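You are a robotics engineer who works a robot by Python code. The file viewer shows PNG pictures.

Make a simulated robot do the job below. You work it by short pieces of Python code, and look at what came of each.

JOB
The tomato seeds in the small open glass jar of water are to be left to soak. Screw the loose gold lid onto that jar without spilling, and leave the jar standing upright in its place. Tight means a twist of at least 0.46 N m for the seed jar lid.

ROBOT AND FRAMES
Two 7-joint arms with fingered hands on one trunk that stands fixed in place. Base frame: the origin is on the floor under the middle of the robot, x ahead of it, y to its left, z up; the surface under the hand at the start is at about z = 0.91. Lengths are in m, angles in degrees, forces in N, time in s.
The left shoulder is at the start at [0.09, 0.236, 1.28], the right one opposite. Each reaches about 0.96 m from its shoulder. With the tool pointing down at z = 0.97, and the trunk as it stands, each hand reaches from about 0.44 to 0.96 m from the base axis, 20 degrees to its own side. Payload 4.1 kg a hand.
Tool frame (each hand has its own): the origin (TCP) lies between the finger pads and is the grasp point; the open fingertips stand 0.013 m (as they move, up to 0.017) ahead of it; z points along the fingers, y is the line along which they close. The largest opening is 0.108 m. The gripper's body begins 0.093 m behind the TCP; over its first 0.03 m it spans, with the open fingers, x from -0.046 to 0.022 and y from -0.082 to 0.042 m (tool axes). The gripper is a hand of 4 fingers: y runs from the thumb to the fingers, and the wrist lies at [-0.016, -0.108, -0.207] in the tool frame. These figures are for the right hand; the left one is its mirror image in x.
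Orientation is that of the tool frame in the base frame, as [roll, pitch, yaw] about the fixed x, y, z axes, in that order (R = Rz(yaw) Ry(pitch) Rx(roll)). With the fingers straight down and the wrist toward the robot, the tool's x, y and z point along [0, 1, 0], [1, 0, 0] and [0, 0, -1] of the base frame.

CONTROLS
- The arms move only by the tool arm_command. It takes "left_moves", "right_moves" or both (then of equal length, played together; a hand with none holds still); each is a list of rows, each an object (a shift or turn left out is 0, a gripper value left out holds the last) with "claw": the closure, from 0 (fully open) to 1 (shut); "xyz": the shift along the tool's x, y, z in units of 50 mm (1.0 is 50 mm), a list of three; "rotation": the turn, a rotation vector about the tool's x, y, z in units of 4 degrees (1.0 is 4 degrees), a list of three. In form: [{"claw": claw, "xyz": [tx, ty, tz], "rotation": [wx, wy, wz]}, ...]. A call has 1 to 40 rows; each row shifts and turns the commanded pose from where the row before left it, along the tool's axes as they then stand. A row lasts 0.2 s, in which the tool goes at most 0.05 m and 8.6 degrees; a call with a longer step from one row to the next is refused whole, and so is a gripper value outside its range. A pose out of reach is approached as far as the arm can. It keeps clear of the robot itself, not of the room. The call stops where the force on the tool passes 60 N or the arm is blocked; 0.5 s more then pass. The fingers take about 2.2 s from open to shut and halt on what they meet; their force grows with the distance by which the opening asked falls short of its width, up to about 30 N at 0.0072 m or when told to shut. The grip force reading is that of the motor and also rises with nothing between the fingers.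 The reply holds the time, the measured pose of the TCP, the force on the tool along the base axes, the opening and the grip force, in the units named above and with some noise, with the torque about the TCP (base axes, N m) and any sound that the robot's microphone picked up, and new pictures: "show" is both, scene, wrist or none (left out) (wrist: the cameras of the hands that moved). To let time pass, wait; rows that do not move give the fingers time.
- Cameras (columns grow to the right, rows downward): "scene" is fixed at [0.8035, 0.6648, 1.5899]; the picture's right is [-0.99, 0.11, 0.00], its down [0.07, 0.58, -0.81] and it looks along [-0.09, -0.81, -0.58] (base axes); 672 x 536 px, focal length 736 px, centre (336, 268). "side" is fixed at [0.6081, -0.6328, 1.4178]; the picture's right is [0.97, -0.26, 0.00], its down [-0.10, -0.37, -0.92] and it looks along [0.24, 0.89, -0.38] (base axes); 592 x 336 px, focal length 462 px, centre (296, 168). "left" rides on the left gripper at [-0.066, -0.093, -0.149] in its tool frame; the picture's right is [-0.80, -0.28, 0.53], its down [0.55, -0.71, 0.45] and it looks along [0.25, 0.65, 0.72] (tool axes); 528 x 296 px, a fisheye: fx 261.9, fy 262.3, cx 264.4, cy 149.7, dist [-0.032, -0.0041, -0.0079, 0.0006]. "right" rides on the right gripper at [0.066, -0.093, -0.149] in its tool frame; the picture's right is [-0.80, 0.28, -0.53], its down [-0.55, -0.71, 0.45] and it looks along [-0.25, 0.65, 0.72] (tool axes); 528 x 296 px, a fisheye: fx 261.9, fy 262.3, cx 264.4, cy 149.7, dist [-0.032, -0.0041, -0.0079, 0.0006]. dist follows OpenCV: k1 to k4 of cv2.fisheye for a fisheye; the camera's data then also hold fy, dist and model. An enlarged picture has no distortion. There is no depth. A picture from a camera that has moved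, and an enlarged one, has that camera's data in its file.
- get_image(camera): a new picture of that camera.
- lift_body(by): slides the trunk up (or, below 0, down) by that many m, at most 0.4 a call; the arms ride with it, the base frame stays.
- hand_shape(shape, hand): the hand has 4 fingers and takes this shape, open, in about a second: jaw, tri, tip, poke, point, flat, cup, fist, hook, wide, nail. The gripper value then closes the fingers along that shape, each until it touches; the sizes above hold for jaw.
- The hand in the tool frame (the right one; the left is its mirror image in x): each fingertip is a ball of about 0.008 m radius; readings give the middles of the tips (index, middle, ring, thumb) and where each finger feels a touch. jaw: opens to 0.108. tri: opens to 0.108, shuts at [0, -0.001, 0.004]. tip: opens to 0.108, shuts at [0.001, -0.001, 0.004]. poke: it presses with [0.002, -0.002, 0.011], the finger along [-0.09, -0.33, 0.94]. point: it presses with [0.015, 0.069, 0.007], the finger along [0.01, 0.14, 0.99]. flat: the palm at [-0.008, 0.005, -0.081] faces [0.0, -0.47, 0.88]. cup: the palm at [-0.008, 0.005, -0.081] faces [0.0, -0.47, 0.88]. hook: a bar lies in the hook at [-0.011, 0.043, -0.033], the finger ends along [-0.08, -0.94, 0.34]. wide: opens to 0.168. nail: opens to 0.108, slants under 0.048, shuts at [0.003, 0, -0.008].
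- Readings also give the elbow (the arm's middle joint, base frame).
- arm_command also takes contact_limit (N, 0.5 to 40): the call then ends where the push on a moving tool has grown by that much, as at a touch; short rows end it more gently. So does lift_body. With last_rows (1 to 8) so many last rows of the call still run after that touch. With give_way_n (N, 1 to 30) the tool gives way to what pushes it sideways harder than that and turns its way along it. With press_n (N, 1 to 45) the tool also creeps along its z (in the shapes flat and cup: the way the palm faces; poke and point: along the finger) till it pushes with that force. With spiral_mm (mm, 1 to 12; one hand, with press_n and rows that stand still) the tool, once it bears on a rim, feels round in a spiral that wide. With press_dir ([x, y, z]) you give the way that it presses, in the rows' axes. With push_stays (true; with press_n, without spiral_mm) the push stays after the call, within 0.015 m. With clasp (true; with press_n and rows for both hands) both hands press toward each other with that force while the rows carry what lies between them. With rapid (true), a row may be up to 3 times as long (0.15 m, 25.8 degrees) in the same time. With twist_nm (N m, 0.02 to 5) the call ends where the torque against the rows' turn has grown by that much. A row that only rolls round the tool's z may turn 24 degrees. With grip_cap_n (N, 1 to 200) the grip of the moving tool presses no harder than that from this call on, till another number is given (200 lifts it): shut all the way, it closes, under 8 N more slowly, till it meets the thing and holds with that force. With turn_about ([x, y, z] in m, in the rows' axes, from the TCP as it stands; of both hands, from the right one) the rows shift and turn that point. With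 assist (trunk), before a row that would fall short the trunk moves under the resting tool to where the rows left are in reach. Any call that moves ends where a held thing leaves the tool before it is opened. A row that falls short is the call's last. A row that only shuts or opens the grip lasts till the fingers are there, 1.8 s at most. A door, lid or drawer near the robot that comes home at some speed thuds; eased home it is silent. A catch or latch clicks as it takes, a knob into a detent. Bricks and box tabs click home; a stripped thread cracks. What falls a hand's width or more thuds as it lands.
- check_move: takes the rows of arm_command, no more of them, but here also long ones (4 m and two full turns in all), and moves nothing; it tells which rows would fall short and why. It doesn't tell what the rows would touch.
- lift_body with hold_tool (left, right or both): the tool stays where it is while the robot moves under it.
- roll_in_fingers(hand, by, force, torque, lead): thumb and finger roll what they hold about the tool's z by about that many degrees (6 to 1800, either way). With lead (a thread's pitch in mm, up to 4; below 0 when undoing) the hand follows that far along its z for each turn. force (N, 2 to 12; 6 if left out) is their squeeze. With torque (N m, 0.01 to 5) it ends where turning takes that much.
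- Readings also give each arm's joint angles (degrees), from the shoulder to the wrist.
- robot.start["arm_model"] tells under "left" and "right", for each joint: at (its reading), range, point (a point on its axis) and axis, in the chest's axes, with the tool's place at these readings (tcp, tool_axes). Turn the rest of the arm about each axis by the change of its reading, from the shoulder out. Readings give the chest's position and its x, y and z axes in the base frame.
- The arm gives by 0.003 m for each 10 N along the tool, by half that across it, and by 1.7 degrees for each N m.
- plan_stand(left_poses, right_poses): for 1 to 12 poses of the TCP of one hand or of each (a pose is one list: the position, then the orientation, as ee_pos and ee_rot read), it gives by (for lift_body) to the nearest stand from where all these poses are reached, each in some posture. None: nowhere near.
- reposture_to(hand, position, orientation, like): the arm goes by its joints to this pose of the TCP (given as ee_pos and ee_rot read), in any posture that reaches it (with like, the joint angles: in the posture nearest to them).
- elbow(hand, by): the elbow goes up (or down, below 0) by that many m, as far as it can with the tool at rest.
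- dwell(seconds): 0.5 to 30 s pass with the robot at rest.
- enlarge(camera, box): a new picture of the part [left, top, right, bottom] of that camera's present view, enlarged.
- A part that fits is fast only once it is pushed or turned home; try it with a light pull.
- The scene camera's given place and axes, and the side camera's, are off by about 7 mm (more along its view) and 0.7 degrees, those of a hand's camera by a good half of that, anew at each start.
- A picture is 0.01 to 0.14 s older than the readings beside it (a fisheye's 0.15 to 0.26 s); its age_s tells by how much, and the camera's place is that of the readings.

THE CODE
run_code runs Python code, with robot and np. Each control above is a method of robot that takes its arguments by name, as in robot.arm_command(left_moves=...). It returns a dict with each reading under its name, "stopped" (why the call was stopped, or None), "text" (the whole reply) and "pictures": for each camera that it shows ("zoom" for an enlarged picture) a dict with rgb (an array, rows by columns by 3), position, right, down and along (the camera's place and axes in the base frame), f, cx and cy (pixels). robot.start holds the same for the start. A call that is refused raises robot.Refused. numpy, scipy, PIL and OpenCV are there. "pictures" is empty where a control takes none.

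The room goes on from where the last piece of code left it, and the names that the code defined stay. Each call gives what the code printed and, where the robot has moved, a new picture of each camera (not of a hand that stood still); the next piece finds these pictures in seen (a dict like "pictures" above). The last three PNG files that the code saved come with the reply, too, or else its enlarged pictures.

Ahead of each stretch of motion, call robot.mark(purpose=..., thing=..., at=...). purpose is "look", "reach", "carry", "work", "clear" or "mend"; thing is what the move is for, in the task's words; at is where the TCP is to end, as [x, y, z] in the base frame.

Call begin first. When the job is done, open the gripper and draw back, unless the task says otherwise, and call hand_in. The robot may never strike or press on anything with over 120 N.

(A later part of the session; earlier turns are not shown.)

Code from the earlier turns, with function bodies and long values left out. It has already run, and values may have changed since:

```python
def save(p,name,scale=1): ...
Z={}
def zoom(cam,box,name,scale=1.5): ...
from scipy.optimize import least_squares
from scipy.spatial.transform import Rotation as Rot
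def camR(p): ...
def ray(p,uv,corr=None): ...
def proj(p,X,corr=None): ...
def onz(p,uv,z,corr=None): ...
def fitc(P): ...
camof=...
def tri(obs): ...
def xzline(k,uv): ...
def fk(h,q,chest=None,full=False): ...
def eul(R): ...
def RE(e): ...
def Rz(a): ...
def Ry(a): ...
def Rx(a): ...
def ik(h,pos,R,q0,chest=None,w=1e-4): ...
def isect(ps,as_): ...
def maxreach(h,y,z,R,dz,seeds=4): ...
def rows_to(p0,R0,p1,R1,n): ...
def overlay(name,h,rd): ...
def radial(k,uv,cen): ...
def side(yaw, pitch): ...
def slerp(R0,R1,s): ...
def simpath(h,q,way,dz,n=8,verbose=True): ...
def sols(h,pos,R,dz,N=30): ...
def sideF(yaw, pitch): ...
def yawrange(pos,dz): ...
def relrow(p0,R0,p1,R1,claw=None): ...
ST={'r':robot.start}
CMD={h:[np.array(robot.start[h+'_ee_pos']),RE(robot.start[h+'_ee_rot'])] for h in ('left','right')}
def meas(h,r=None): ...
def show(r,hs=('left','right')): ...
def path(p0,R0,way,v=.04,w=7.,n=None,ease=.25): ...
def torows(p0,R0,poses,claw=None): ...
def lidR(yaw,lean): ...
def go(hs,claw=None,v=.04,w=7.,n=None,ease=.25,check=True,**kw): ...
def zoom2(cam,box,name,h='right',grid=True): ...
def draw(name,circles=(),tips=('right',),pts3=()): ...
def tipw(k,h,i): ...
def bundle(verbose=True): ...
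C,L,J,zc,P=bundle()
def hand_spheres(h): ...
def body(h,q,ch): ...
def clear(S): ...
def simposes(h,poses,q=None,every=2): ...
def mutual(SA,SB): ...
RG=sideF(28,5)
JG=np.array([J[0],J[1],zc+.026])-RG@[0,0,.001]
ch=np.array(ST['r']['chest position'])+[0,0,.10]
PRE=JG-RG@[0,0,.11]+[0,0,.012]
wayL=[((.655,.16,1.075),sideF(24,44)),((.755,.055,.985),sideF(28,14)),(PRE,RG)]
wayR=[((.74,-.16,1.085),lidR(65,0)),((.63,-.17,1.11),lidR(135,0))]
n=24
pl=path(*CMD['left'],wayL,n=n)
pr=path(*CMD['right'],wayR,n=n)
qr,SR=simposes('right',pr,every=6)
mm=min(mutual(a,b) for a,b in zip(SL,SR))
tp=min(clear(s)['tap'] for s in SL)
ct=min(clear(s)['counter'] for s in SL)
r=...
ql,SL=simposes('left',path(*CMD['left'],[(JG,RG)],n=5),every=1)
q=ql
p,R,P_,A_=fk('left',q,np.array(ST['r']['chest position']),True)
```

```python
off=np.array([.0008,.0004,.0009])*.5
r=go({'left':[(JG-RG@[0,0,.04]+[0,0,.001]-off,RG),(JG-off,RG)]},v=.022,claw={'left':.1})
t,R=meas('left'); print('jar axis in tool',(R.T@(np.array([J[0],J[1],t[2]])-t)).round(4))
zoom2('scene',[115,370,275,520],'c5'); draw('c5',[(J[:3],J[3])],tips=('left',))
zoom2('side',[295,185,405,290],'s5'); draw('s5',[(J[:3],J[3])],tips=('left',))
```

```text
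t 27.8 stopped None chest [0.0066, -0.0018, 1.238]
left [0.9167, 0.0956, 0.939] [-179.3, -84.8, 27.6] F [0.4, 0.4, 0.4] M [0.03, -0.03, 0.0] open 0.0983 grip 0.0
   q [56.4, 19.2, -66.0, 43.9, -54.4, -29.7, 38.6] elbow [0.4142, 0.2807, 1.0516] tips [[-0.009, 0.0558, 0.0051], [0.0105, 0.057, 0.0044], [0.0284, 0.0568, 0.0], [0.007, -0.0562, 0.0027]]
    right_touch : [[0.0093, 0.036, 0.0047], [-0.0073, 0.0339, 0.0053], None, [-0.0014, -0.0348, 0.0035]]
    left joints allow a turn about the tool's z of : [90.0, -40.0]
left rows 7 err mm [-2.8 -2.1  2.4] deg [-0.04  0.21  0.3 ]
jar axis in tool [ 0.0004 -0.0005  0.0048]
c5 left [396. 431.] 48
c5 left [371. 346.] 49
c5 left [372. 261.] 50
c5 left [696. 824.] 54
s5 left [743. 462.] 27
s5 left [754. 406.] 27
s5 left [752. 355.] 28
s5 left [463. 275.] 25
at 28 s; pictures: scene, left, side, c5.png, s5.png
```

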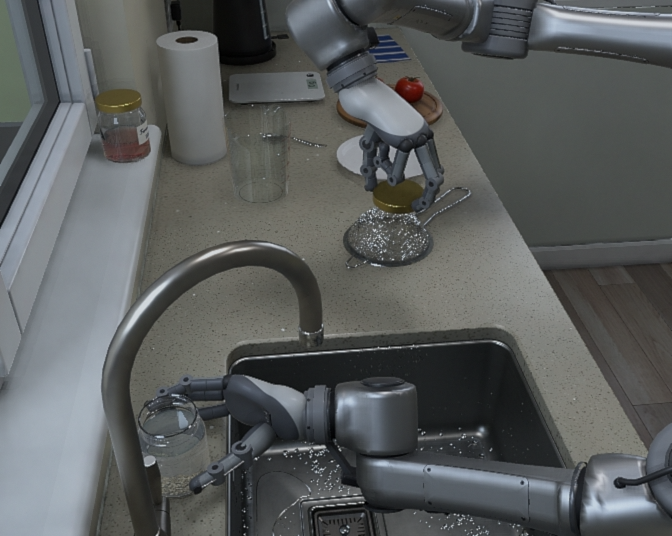

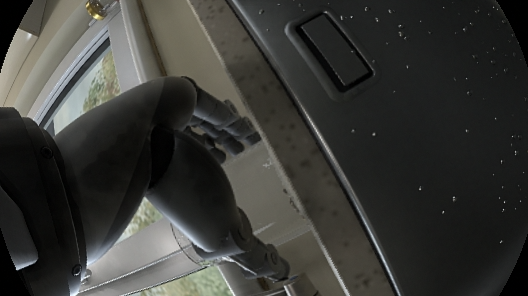

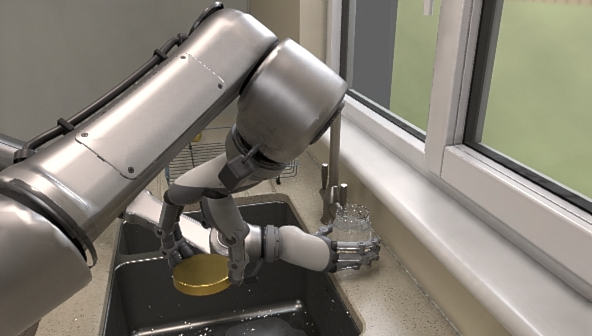

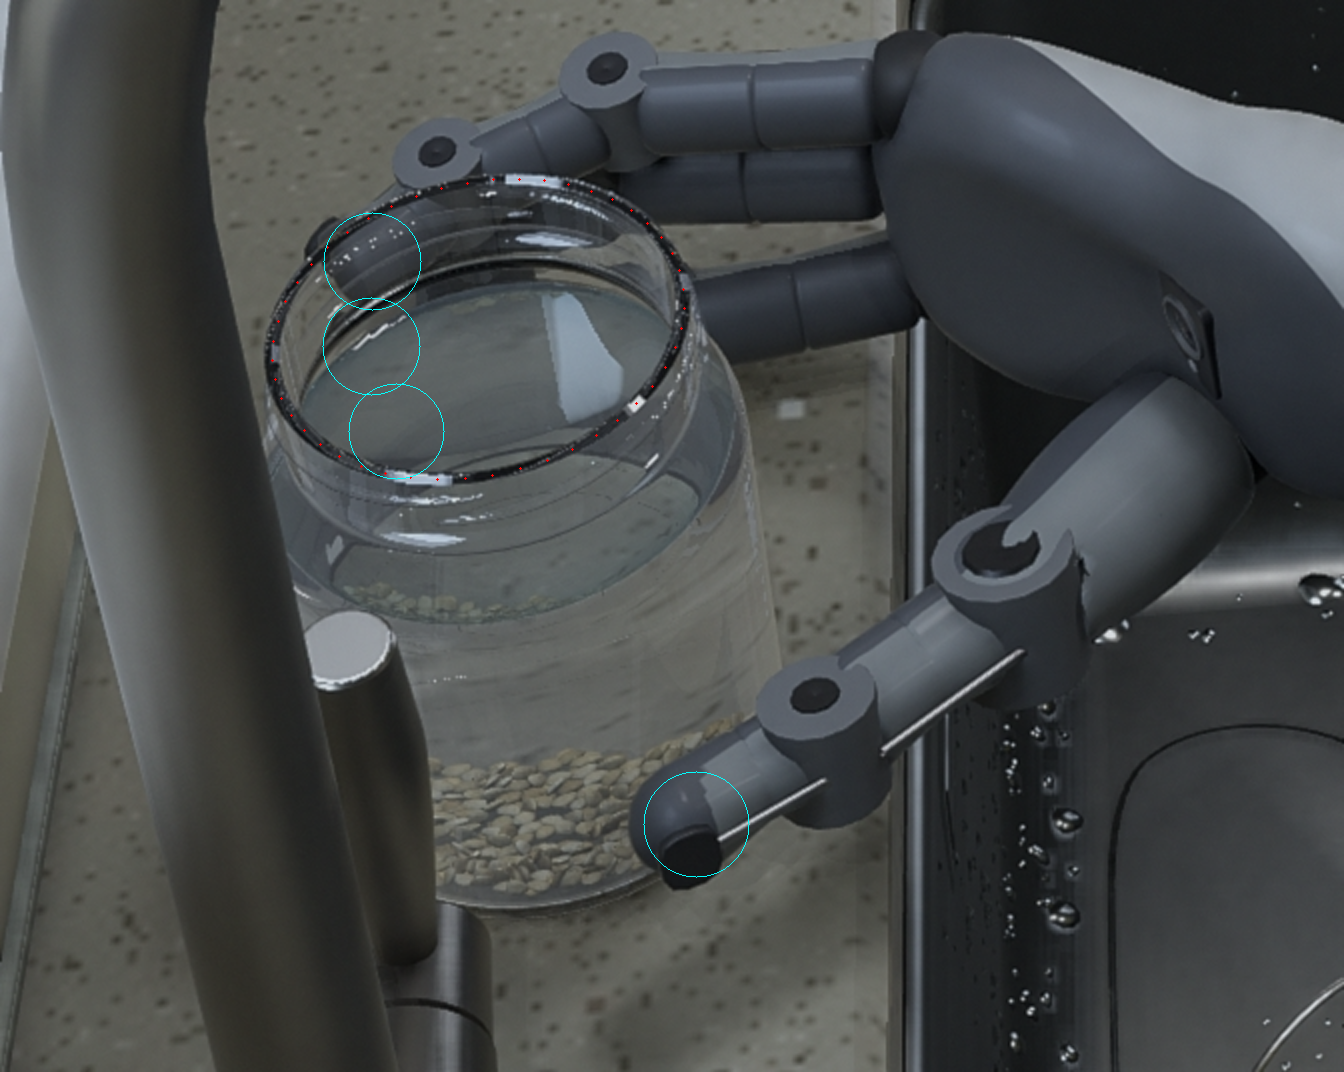

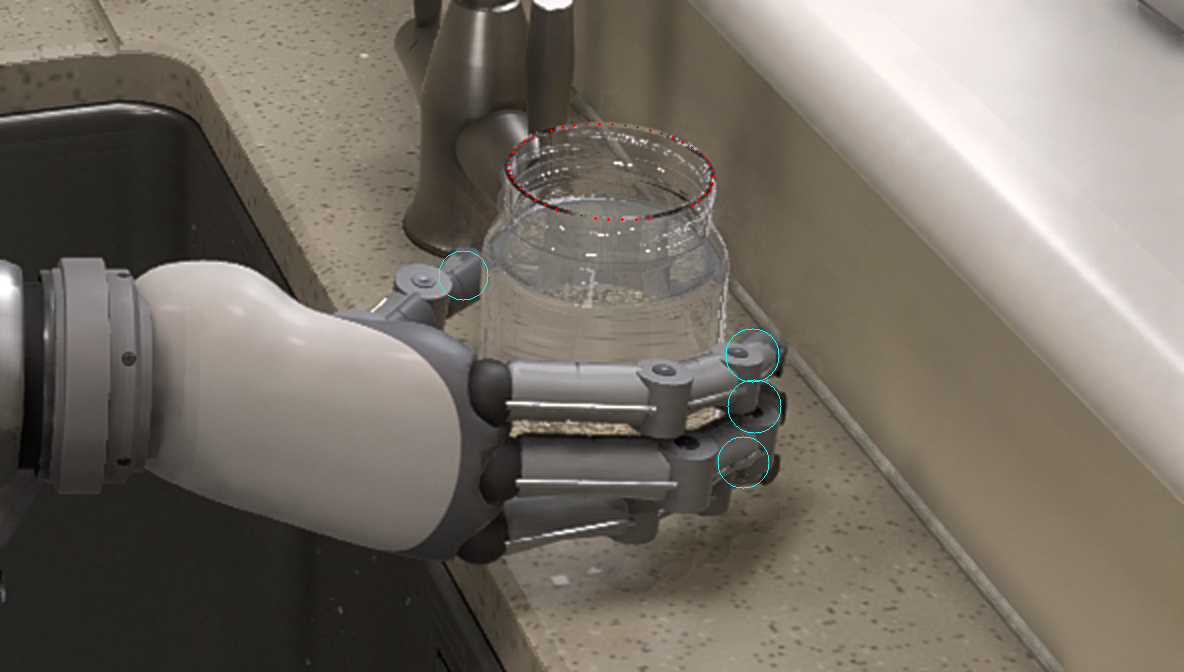

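```python
r=robot.arm_command(left_moves=[{'claw':.2},{'claw':.28},{'claw':.34},{'claw':1.0},{},{}])
show(r,['left'])
t,R=meas('left'); print('jar axis in tool',(R.T@(np.array([J[0],J[1],t[2]])-t)).round(4), (t-CMD['left'][0]).round(4))
zoom2('scene',[115,370,275,520],'c6'); draw('c6',[(J[:3],J[3])],tips=('left',))
zoom2('side',[295,185,405,290],'s6'); draw('s6',[(J[:3],J[3])],tips=('left',))
```

```text
t 30.7 stopped None chest [0.0063, -0.0014, 1.2389]
left [0.9171, 0.0961, 0.9394] [179.3, -84.9, 28.9] F [1.0, 0.3, 0.1] M [-0.08, -0.04, 0.0] open 0.0604 grip 29.7
   q [56.5, 19.2, -66.0, 43.9, -54.6, -29.8, 38.8] elbow [0.4142, 0.2807, 1.0516] tips [[-0.0085, 0.0419, 0.0039], [0.0093, 0.043, 0.0031], [0.0263, 0.0431, 0.0004], [0.004, -0.0394, 0.0029]]
    left_mean force : [0.06, 0.35, 0.05]
    left_touch : [[-0.0086, 0.0384, 0.0046], [0.0095, 0.0378, 0.004], [0.0267, 0.037, 0.0019], [0.0036, -0.0348, 0.0021]]
    right_mean force : [0.02, 0.0, -0.18]
    right_touch : [[0.0094, 0.0361, 0.0051], [-0.0084, 0.0333, 0.0048], None, [-0.0015, -0.033, 0.0036]]
    left joints allow a turn about the tool's z of : [90.0, -40.0]
jar axis in tool [ 0.0004 -0.0003  0.0043] [-0.0024 -0.0016  0.0028]
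c6 left [434. 479.] 49
c6 left [413. 401.] 50
c6 left [405. 323.] 50
c6 left [645. 763.] 53
s6 left [704. 440.] 27
s6 left [713. 389.] 27
s6 left [714. 340.] 27
s6 left [502. 301.] 25
at 31 s; pictures: scene, left, side, c6.png, s6.png
```

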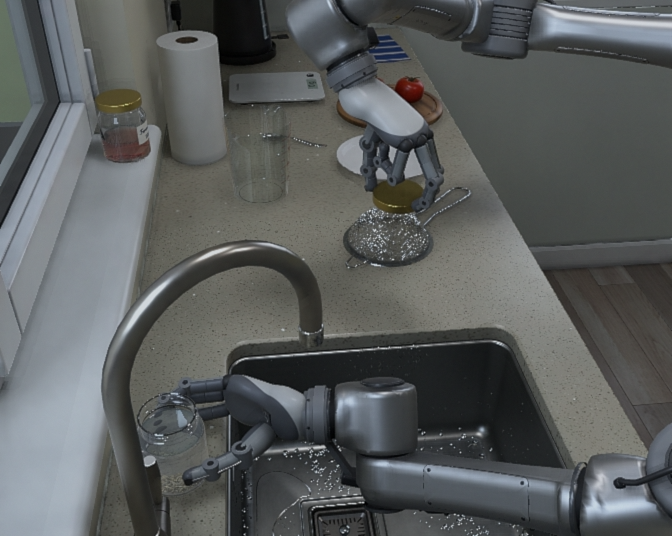

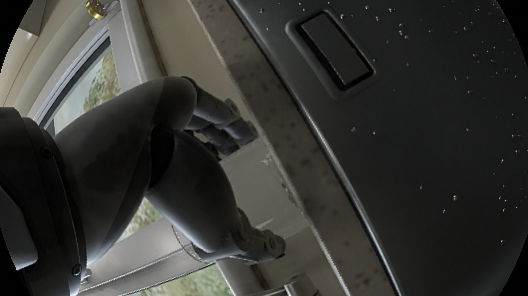

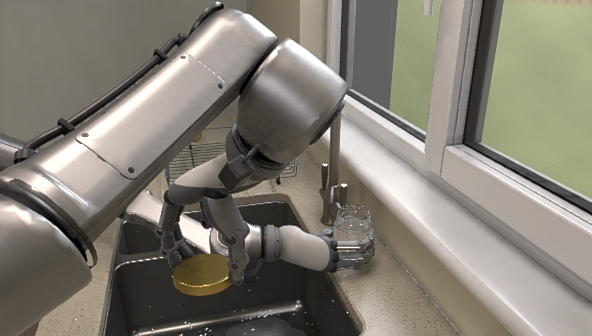

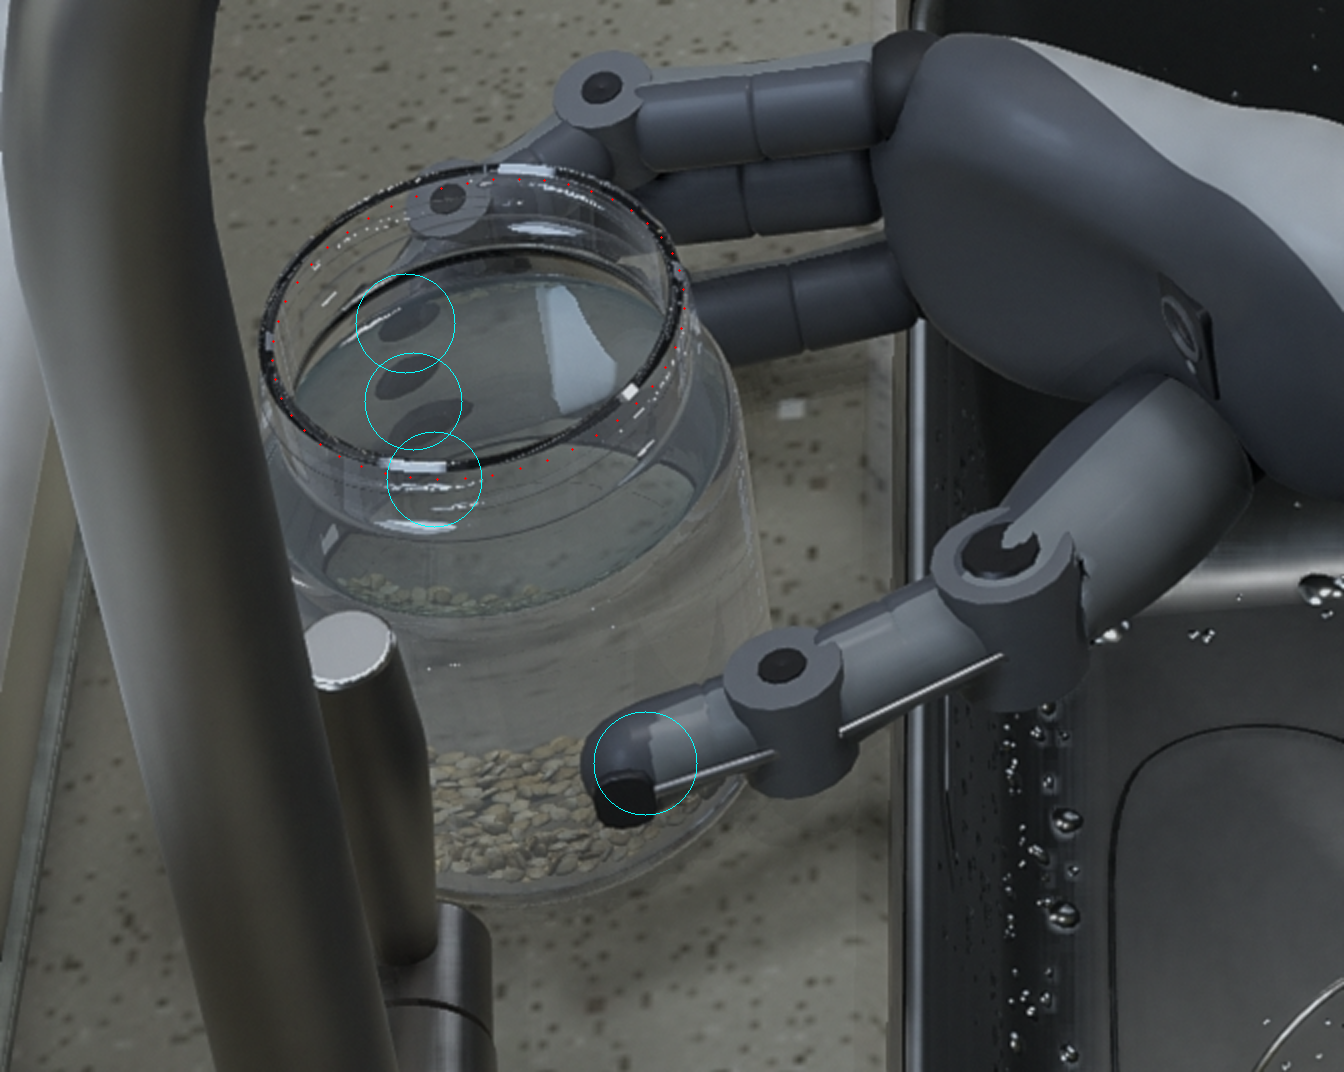

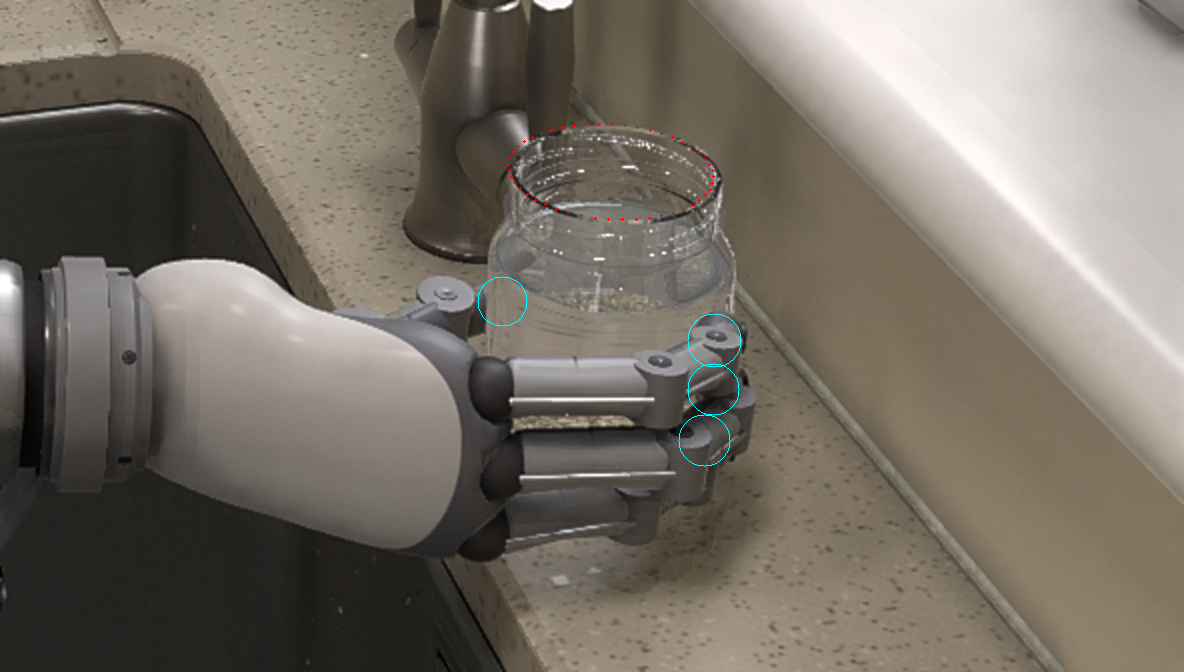

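```python
PICK=[CMD['left'][0].copy(),CMD['left'][1].copy()]; PICKm=meas('left')
rim_now=np.array([J[0]+.001,J[1]-.002,J[2]])
rim_t=PICK[1].T@(rim_now-PICK[0]); print(rim_t)
lid_t=np.array([-.0003,.002,.0005])   # lid top centre in right tool frame
RW=sideF(0,5); rimW=np.array([.605,-.06,1.07]); PW=rimW-RW@rim_t
wayL=[(PICK[0]+[-.002,-.001,.009],RG),(PICK[0]+[-.06,-.03,.024],sideF(26,5)),((.73,.0,.992),sideF(14,5)),(PW,RW)]
RR=lidR(170,0); PR=rimW+[0,0,.04]-RR@lid_t
wayR=[(PR,RR)]
pl=path(*CMD['left'],wayL,v=.026,ease=.3);n=len(pl);print(n)
pr=path(*CMD['right'],wayR,n=n)
ql,SL=simposes('left',pl,every=2);qr,SR=simposes('right',pr,every=6)
print([float(mutual(a,b)) for a,b in zip(SL,SR)])
qr2,SR2=simposes('right',[(rimW,lidR(y,0)) for y in range(170,-131,-10)],qr,every=3)
print([float(mutual(SL[-1],b)) for b in SR2])
```

```text
[ 0.06750669  0.00224657 -0.0045135 ]
21
0 [0.919 0.097 0.94 ] [ 57.  19. -67.  41. -57. -28.  42.] 0.0 elb [0.42 0.28 1.05] {'tap': 0.07, 'lever': 0.024, 'counter': 0.011, 'sill': 0.054}
2 [0.907 0.092 0.952] [ 56.  20. -66.  48. -51. -31.  35.] 0.0 elb [0.41 0.29 1.05] {'tap': 0.08, 'lever': 0.036, 'counter': 0.022, 'sill': 0.05}
4 [0.878 0.077 0.957] [ 54.  23. -66.  58. -45. -36.  27.] 0.0 elb [0.41 0.31 1.04] {'tap': 0.107, 'lever': 0.068, 'counter': 0.026, 'sill': 0.068}
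6 [0.838 0.057 0.966] [ 51.  25. -67.  70. -41. -41.  20.] 0.0 elb [0.4  0.33 1.03] {'tap': 0.131, 'lever': 0.11, 'counter': 0.028, 'sill': 0.1}
8 [0.798 0.035 0.977] [ 50.  27. -69.  80. -39. -45.  16.] 0.0 elb [0.39 0.34 1.03] {'tap': 0.134, 'lever': 0.152, 'counter': 0.032, 'sill': 0.139}
10 [0.758 0.014 0.987] [ 49.  29. -70.  89. -37. -47.  12.] 0.0 elb [0.38 0.36 1.03] {'tap': 0.133, 'lever': 0.193, 'counter': 0.031, 'sill': 0.181}
12 [ 0.717 -0.006  0.994] [ 48.  31. -72.  97. -37. -49.  10.] 0.0 elb [0.37 0.37 1.03] {'tap': 0.147, 'lever': 0.235, 'counter': 0.021, 'sill': 0.226}
14 [ 0.675 -0.026  0.998] [ 47.  32. -74. 103. -37. -50.   8.] 0.0 elb [0.37 0.37 1.02] {'tap': 0.171, 'lever': 0.277, 'counter': 0.017, 'sill': 0.272}
16 [ 0.638 -0.043  1.001] [ 46.  32. -76. 108. -38. -50.   6.] 0.0 elb [0.36 0.38 1.02] {'tap': 0.196, 'lever': 0.313, 'counter': 0.016, 'sill': 0.312}
18 [ 0.614 -0.053  1.002] [ 45.  33. -78. 111. -39. -50.   6.] 0.0 elb [0.36 0.38 1.02] {'tap': 0.214, 'lever': 0.336, 'counter': 0.013, 'sill': 0.339}
20 [ 0.604 -0.058  1.002] [ 45.  33. -78. 112. -39. -50.   5.] 0.0 elb [0.36 0.38 1.02] {'tap': 0.223, 'lever': 0.346, 'counter': 0.014, 'sill': 0.351}
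0 [ 0.63  -0.169  1.11 ] [  77.   46.  -48.   80.  122. -105.  -77.] 0.0 elb [ 0.43 -0.41  1.25] {'tap': 0.257, 'lever': 0.415, 'counter': 0.186, 'sill': 0.286}
6 [ 0.623 -0.138  1.11 ] [  79.   42.  -49.   78.  122. -109.  -82.] 0.0 elb [ 0.45 -0.38  1.25] {'tap': 0.245, 'lever': 0.412, 'counter': 0.186, 'sill': 0.287}
12 [ 0.615 -0.099  1.11 ] [  81.   36.  -50.   76.  122. -114.  -89.] 0.0 elb [ 0.46 -0.34  1.25] {'tap': 0.21, 'lever': 0.377, 'counter': 0.187, 'sill': 0.29}
18 [ 0.608 -0.064  1.11 ] [  87.   32.  -58.   73.  125. -114.  -98.] 0.0 elb [ 0.47 -0.3   1.28] {'tap': 0.165, 'lever': 0.348, 'counter': 0.194, 'sill': 0.295}
20 [ 0.607 -0.061  1.11 ] [  88.   31.  -59.   72.  125. -114.  -99.] 0.0 elb [ 0.47 -0.3   1.28] {'tap': 0.16, 'lever': 0.346, 'counter': 0.195, 'sill': 0.296}
[0.188, 0.181, 0.171, 0.159, 0.146, 0.131, 0.117, 0.105, 0.096, 0.088, 0.076, 0.067, 0.061, 0.052, 0.047, 0.043, 0.043, 0.044, 0.047, 0.049, 0.051]
0 [ 0.605 -0.06   1.07 ] [  84.   31.  -61.   74.  123. -111. -101.] 0.0 elb [ 0.47 -0.3   1.26] {'tap': 0.148, 'lever': 0.339, 'counter': 0.157, 'sill': 0.282}
3 [ 0.605 -0.06   1.07 ] [ 81.  39. -60.  83. 124. -93. -76.] 0.0 elb [ 0.46 -0.36  1.25] {'tap': 0.193, 'lever': 0.367, 'counter': 0.149, 'sill': 0.295}
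6 [ 0.605 -0.06   1.07 ] [ 79.  48. -62.  97. 118. -72. -48.] 0.0 elb [ 0.43 -0.41  1.26] {'tap': 0.172, 'lever': 0.339, 'counter': 0.147, 'sill': 0.325}
9 [ 0.605 -0.06   1.07 ] [ 79.  55. -67. 111.  99. -55. -10.] 0.0 elb [ 0.41 -0.45  1.27] {'tap': 0.164, 'lever': 0.322, 'counter': 0.147, 'sill': 0.308}
12 [ 0.605 -0.06   1.07 ] [ 76.  56. -69. 121.  69. -58.  37.] 0.0 elb [ 0.4  -0.46  1.26] {'tap': 0.167, 'lever': 0.319, 'counter': 0.147, 'sill': 0.29}
15 [ 0.605 -0.06   1.07 ] [ 76.  52. -70. 126.  53. -77.  73.] 0.0 elb [ 0.42 -0.44  1.25] {'tap': 0.176, 'lever': 0.324, 'counter': 0.15, 'sill': 0.287}
18 [ 0.605 -0.06   1.07 ] [ 79.  44. -71. 124.  51. -99. 103.] 0.0 elb [ 0.44 -0.39  1.24] {'tap': 0.199, 'lever': 0.338, 'counter': 0.151, 'sill': 0.292}
21 [ 0.605 -0.06   1.07 ] [  84.   37.  -74.  118.   63. -114.  132.] 0.0 elb [ 0.46 -0.34  1.26] {'tap': 0.176, 'lever': 0.366, 'counter': 0.147, 'sill': 0.302}
24 [ 0.605 -0.06   1.07 ] [  96.   33.  -84.  107.   85. -114.  160.] 0.0 elb [ 0.47 -0.29  1.32] {'tap': 0.125, 'lever': 0.342, 'counter': 0.146, 'sill': 0.325}
27 [ 0.605 -0.06   1.07 ] [ 122.   22. -117.   91.  124.  -89.  171.] 0.0 elb [ 0.42 -0.18  1.45] {'tap': 0.109, 'lever': 0.316, 'counter': 0.146, 'sill': 0.306}
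30 [ 0.605 -0.06   1.07 ] [ 128.    7. -140.   72.  160.  -88.  171.] 0.0 elb [ 0.4  -0.09  1.45] {'tap': 0.094, 'lever': 0.323, 'counter': 0.146, 'sill': 0.281}
[0.018, 0.019, 0.024, 0.031, 0.039, 0.034, 0.027, 0.022, 0.019, 0.019, 0.011, 0.004, 0.001, 0.003, 0.01, 0.015, 0.013, 0.016, 0.018, 0.021, 0.026, 0.031, 0.026, 0.023, 0.019, 0.013, 0.006, 0.003, 0.001, 0.001, 0.0]
at 31 s; pictures: none, as the robot has not moved
```

```python
rimW=np.array([.61,-.06,1.088]); PW=rimW-RW@rim_t
wayL=[(PICK[0]+[-.002,-.001,.009],RG),(PICK[0]+[-.06,-.03,.026],sideF(26,5)),((.73,.0,1.003),sideF(14,5)),(PW,RW)]
RR=lidR(165,0); PR=rimW+[0,0,.04]-RR@lid_t
wayR=[(PR,RR)]
n=23
pl=path(*CMD['left'],wayL,n=n,ease=.3);pr=path(*CMD['right'],wayR,n=n,ease=.3)
ql,SL=simposes('left',pl,every=30);qr,SR=simposes('right',pr,every=30)
print(min(mutual(a,b) for a,b in zip(SL,SR)),[float(clear(s)['counter']) for s in SL])
robot.mark(purpose='carry',thing='seed jar',at=[float(v) for v in PW.round(3)])
r=go({'left':wayL,'right':wayR},n=n,ease=.3)
```

```text
0 [0.919 0.097 0.94 ] [ 57.  19. -67.  41. -57. -28.  42.] 0.0 elb [0.42 0.28 1.05] {'tap': 0.07, 'lever': 0.024, 'counter': 0.01, 'sill': 0.054}
22 [ 0.609 -0.058  1.02 ] [ 47.  33. -78. 114. -36. -51.   4.] 0.0 elb [0.37 0.38 1.03] {'tap': 0.211, 'lever': 0.342, 'counter': 0.032, 'sill': 0.345}
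0 [ 0.63  -0.169  1.11 ] [  77.   46.  -48.   80.  122. -105.  -77.] 0.0 elb [ 0.43 -0.41  1.25] {'tap': 0.257, 'lever': 0.415, 'counter': 0.186, 'sill': 0.286}
22 [ 0.612 -0.061  1.128] [  88.   32.  -57.   71.  126. -114.  -95.] 0.0 elb [ 0.47 -0.3   1.28] {'tap': 0.174, 'lever': 0.351, 'counter': 0.211, 'sill': 0.296}
0.043 [0.01, 0.016, 0.022, 0.025, 0.027, 0.027, 0.028, 0.031, 0.034, 0.037, 0.039, 0.038, 0.036, 0.033, 0.029, 0.029, 0.032, 0.034, 0.032, 0.031, 0.031, 0.031, 0.032]
t 36.6 stopped None chest [0.0063, -0.0003, 1.237]
left [0.6049, -0.0575, 1.0227] [179.9, -84.9, 0.1] F [0.3, -0.2, -4.2] M [0.03, -0.03, 0.01] open 0.058 grip 29.9
   q [47.2, 32.8, -77.6, 115.5, -35.0, -52.7, 2.5] elbow [0.3697, 0.3799, 1.0259] tips [[-0.009, 0.0404, 0.0042], [0.0095, 0.0422, 0.0038], [0.0284, 0.0422, -0.0002], [0.0033, -0.0414, 0.0036]]
right [0.6106, -0.0609, 1.1295] [-179.8, -0.2, -105.4] F [-0.5, -0.3, 0.0] M [0.0, 0.01, 0.01] open 0.0578 grip 24.1
   q [91.8, 34.4, -63.6, 72.8, 130.6, -109.6, -96.3] elbow [0.4653, -0.3092, 1.3083] tips [[0.0087, 0.0401, 0.0044], [-0.0083, 0.0382, 0.0038], [-0.0268, -0.0052, -0.0708], [-0.0041, -0.0387, 0.0031]]
    left_touch : [[-0.009, 0.0361, 0.0047], [0.0099, 0.0362, 0.0033], [0.026, 0.0369, 0.0011], [0.0035, -0.0356, 0.0027]]
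    right_touch : [[0.0089, 0.036, 0.0056], [-0.0076, 0.0338, 0.0052], None, [-0.0015, -0.0335, 0.0038]]
    left joints allow a turn about the tool's z of : [190.0, -130.0]
    right joints allow a turn about the tool's z of : [300.0, -80.0]
left rows 23 err mm [-3.7  0.3  2.3] deg [-0.01  0.1   0.  ]
right rows 23 err mm [-1.3 -0.1  1. ] deg [-0.25 -0.14 -0.4 ]
at 37 s; pictures: scene, right, left, side
```

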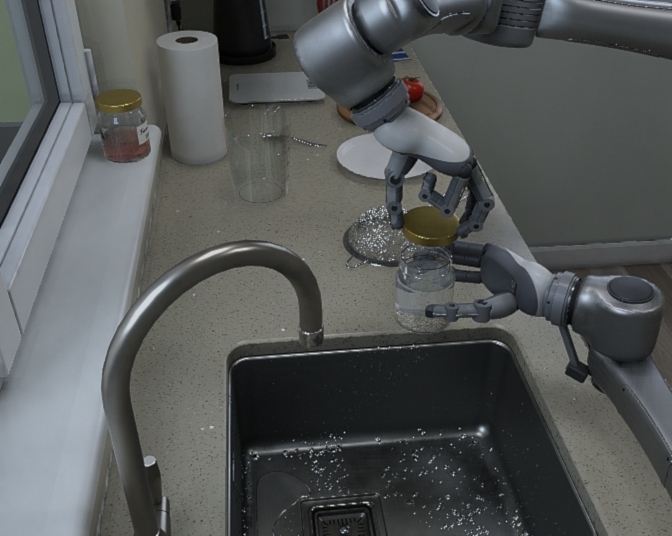

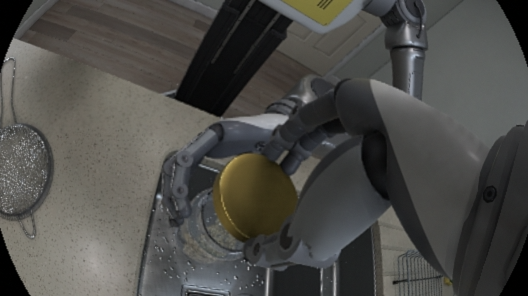

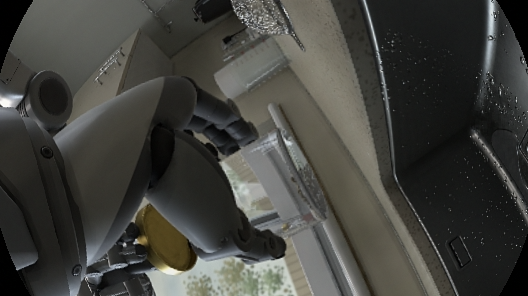

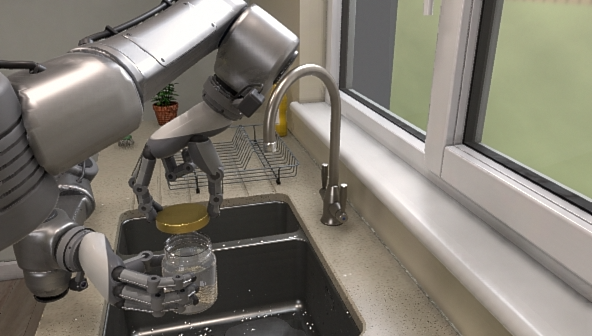

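```python
zoom2('scene',[380,195,485,295],'c7'); zoom2('side',[140,192,232,268],'s7'); zoom2('scene',[370,240,490,345],'c7b')
for k in ('c7','s7','c7b'): draw(k,[],tips=())
```

```text
at 37 s; pictures: c7.png, s7.png, c7b.png
```

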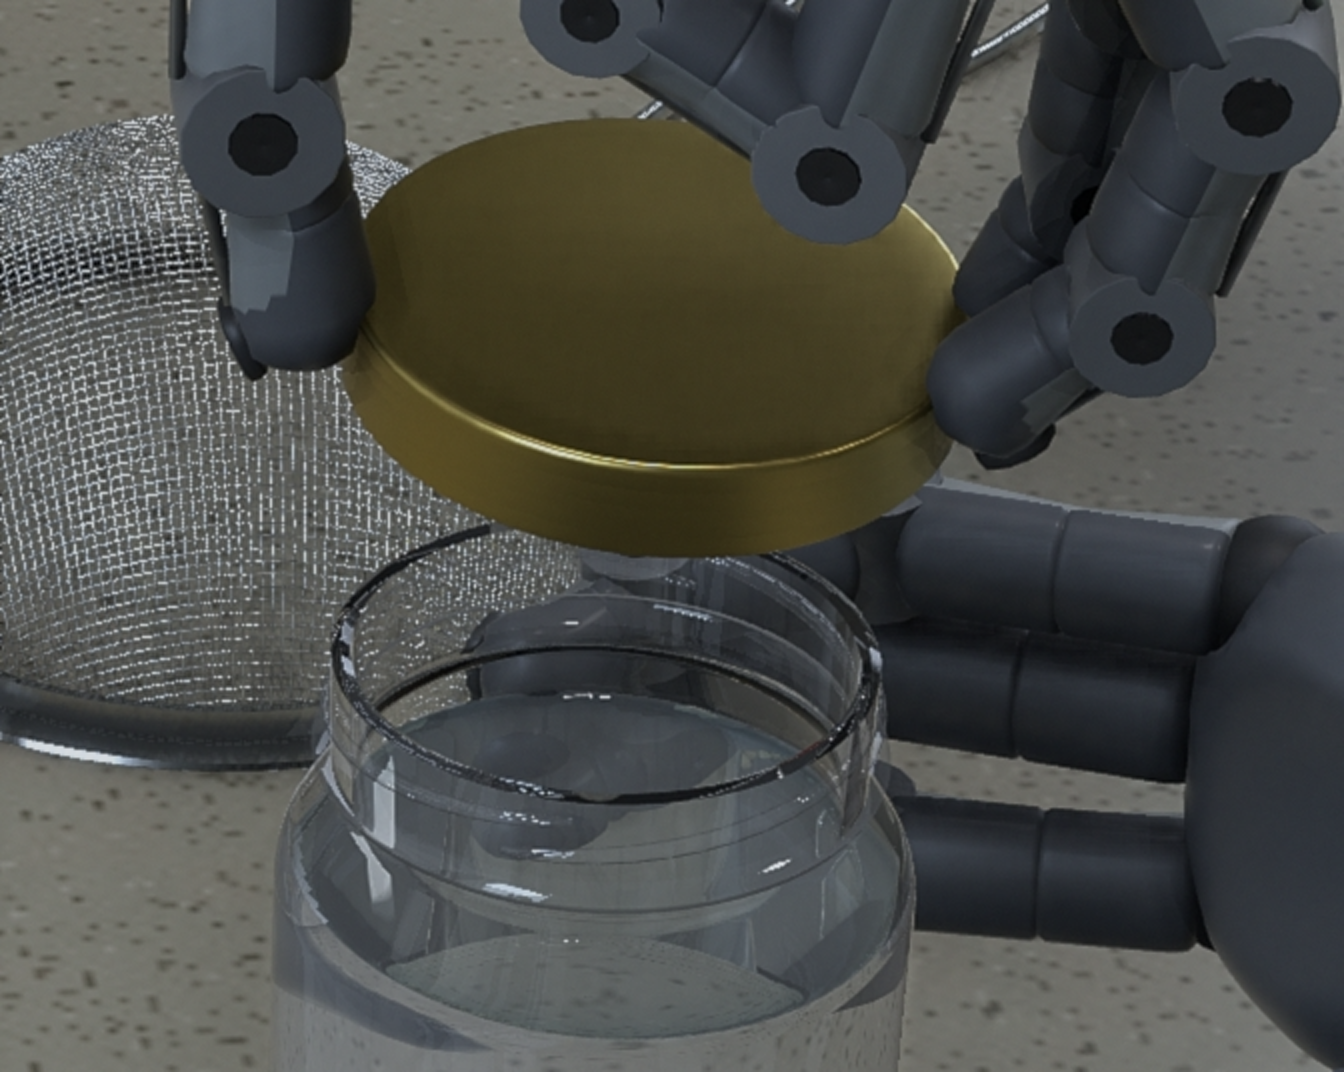

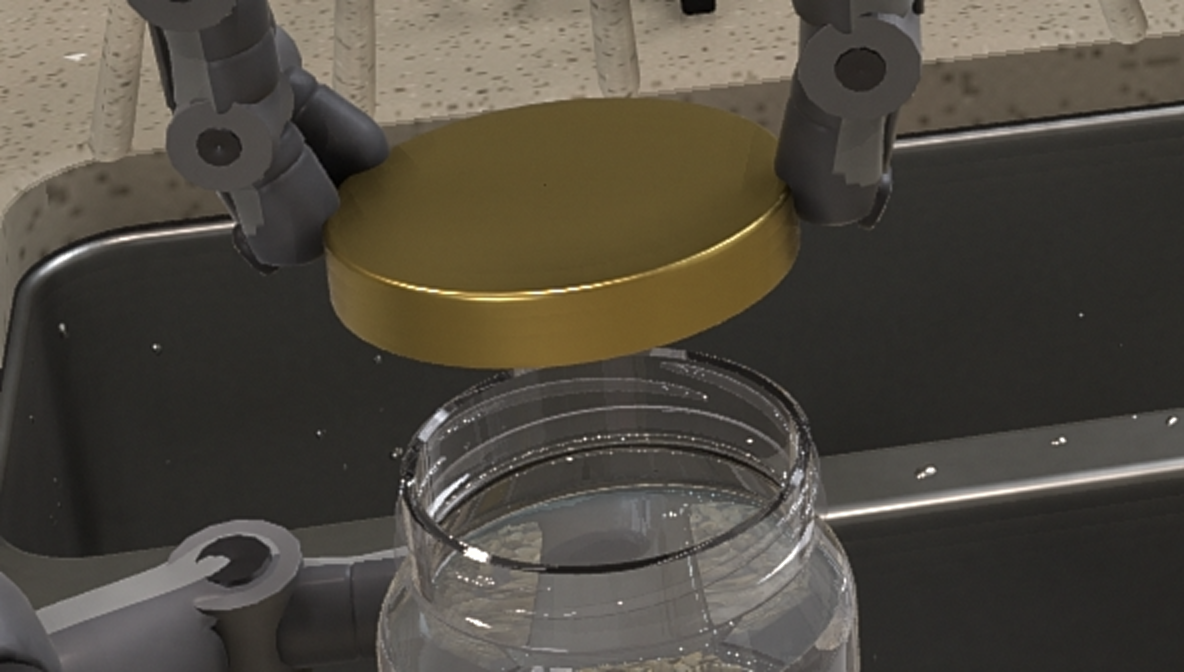

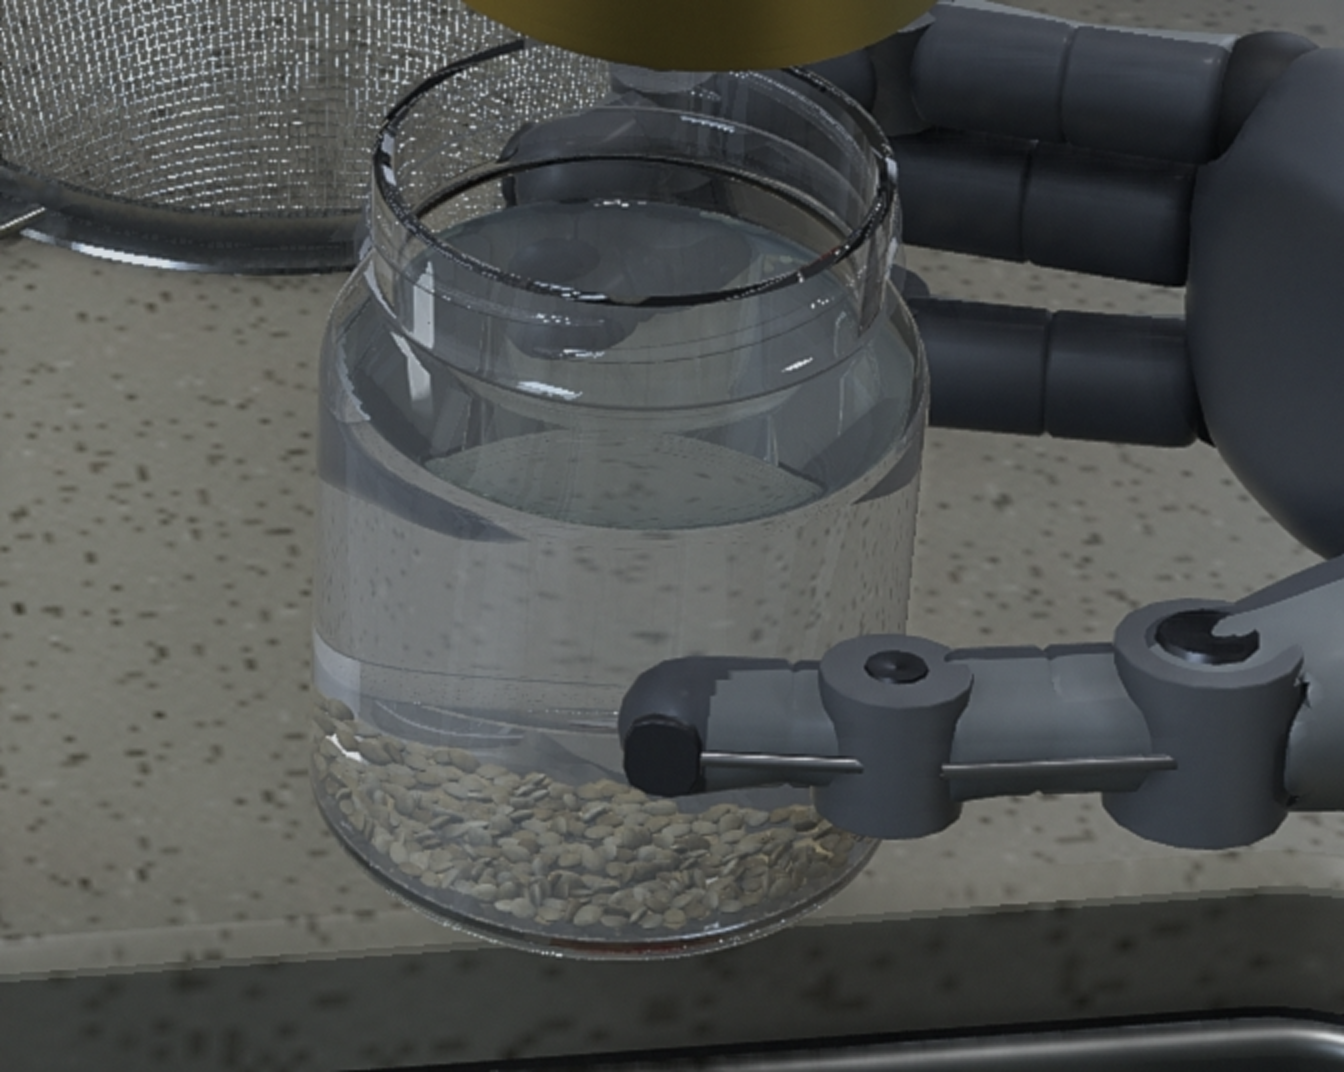

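```python
def nrm(a): 
    n=np.array([a[0],a[1],1.]); return n/np.linalg.norm(n)
def frame(n):
    return Rot.align_vectors([n],[[0,0,1]])[0].as_matrix()
def fit3(obs,x0,tiltprior=None):
    """obs: list of (image,pts,dz,radius)"""
    def res(x):
        n=nrm(x[3:5]); r=[]
        for k,v,dz,rad in obs:
            o,d=ray(Z[k],np.array(v)/2,C[camof[k]]); c=x[:3]+n*dz
            X=o+d*(((c-o)@n)/(d@n))[:,None]; u=X-c; ru=np.linalg.norm(u,axis=1); u/=ru[:,None]
            t=np.cross(n,u); m=np.cross(t,d); m/=np.linalg.norm(m,axis=1)[:,None]
            r+=list((ru-rad)*np.abs((m*u).sum(1))/.0003)
        return np.array(r)
    s=least_squares(res,np.r_[x0,0,0],x_scale=.01); sd=np.sqrt(np.diag(np.linalg.inv(s.jac.T@s.jac)))
    print('c',s.x[:3].round(4),'tilt deg (n_x,n_y)',np.degrees(s.x[3:]).round(2),'rms mm',round(.3*np.sqrt(np.mean(s.fun**2)),2),'sd',(sd[:3]*1000).round(2),np.degrees(sd[3:]).round(2))
    return s.x[:3],nrm(s.x[3:5])
lt_c=[(370,212),(420,170),(500,135),(600,118),(690,124),(910,210),(950,255),(915,412),(850,447),(770,463),(690,466),(600,458),(520,436),(440,397),(385,355)]
lb_c=[(350,400),(400,463),(480,517),(570,546),(670,557),(780,549),(870,523),(930,480)]
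lt_s=[(326,238),(345,265),(400,288),(490,297),(590,286),(680,264),(750,230),(785,195),(770,135),(710,108),(620,97),(520,106),(430,130),(350,178)]
lb_s=[(333,308),(370,346),(430,365),(500,368),(600,361),(700,335),(770,293),(798,250)]
rm_c=[(338,655),(350,610),(400,565),(480,530),(790,562),(845,605),(875,660),(860,718),(810,757),(720,789),(620,799),(520,787),(430,757),(365,708)]
rm_s=[(408,485),(420,440),(460,402),(510,374),(670,354),(740,369),(790,405),(806,445),(785,495),(740,530),(670,558),(580,569),(510,564),(450,542),(420,515)]
Lc,Ln=fit3([('c7',lt_c,0,.0342),('s7',lt_s,0,.0342),('c7',lb_c,-.0117,.0344),('s7',lb_s,-.0117,.0344)],[.61,-.06,1.128])
fit3([('c7',lt_c,0,.0342),('s7',lt_s,0,.0342)],[.61,-.06,1.128])
Jc,Jn=fit3([('c7',rm_c,0,.0302),('s7',rm_s,0,.0302)],[.61,-.06,1.088])
for k in ('c7','s7','c7b'): draw(k,[(Lc,.0342,frame(Ln)),(Lc-.0117*Ln,.0344,frame(Ln)),(Jc,.0302,frame(Jn)),(Jc-.0933*Jn+.004*Jn,.0365,frame(Jn))],tips=('left','right'))
for h,c,n_ in (('right',Lc,Ln),('left',Jc,Jn)):
    t,R=meas(h); print(h,'in tool (meas)',(R.T@(c-t)).round(4),(R.T@n_).round(4)); t,R=CMD[h]; print(h,'in tool (cmd)',(R.T@(c-t)).round(4),(R.T@n_).round(4))
```

```text
c [ 0.6086 -0.0636  1.1262] tilt deg (n_x,n_y) [-0.62  2.7 ] rms mm 0.18 sd [0.09 0.11 0.06] [0.2  0.15]
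c [ 0.6086 -0.0637  1.1262] tilt deg (n_x,n_y) [-0.67  2.65] rms mm 0.18 sd [0.11 0.13 0.07] [0.22 0.16]
c [ 0.6116 -0.0617  1.0785] tilt deg (n_x,n_y) [ 1.29 -2.27] rms mm 0.27 sd [0.09 0.13 0.09] [0.26 0.21]
c7 left [527. 925.] 65
c7 left [524. 794.] 66
c7 left [555. 663.] 67
c7 left [ 678. 1264.] 70
c7 right [1014.  302.] 72
c7 right [994. 378.] 73
c7 right [ 644. -178.] 78
c7 right [295. 289.] 72
s7 left [633. 949.] 52
s7 left [632. 855.] 52
s7 left [606. 751.] 53
s7 left [603. 588.] 47
s7 right [290. 215.] 53
s7 right [334. 159.] 52
s7 right [ 602. -342.] 53
s7 right [833. 169.] 52
c7b left [559. 421.] 62
c7b left [557. 297.] 63
c7b left [586. 172.] 63
c7b left [704. 744.] 67
c7b right [1023. -172.] 69
c7b right [1005. -100.] 70
c7b right [ 671. -629.] 74
c7b right [ 339. -184.] 69
right in tool (meas) [0.0032 0.0012 0.0033] [-0.039   0.0194 -0.9991]
right in tool (cmd) [0.0036 0.0024 0.0023] [-0.0427  0.0226 -0.9988]
left in tool (meas) [0.0562 0.0042 0.0017] [ 0.997   0.0396 -0.0663]
left in tool (cmd) [ 0.0582  0.0039 -0.0021] [ 0.9971  0.0395 -0.0646]
at 37 s; pictures: c7.png, s7.png, c7b.png
```

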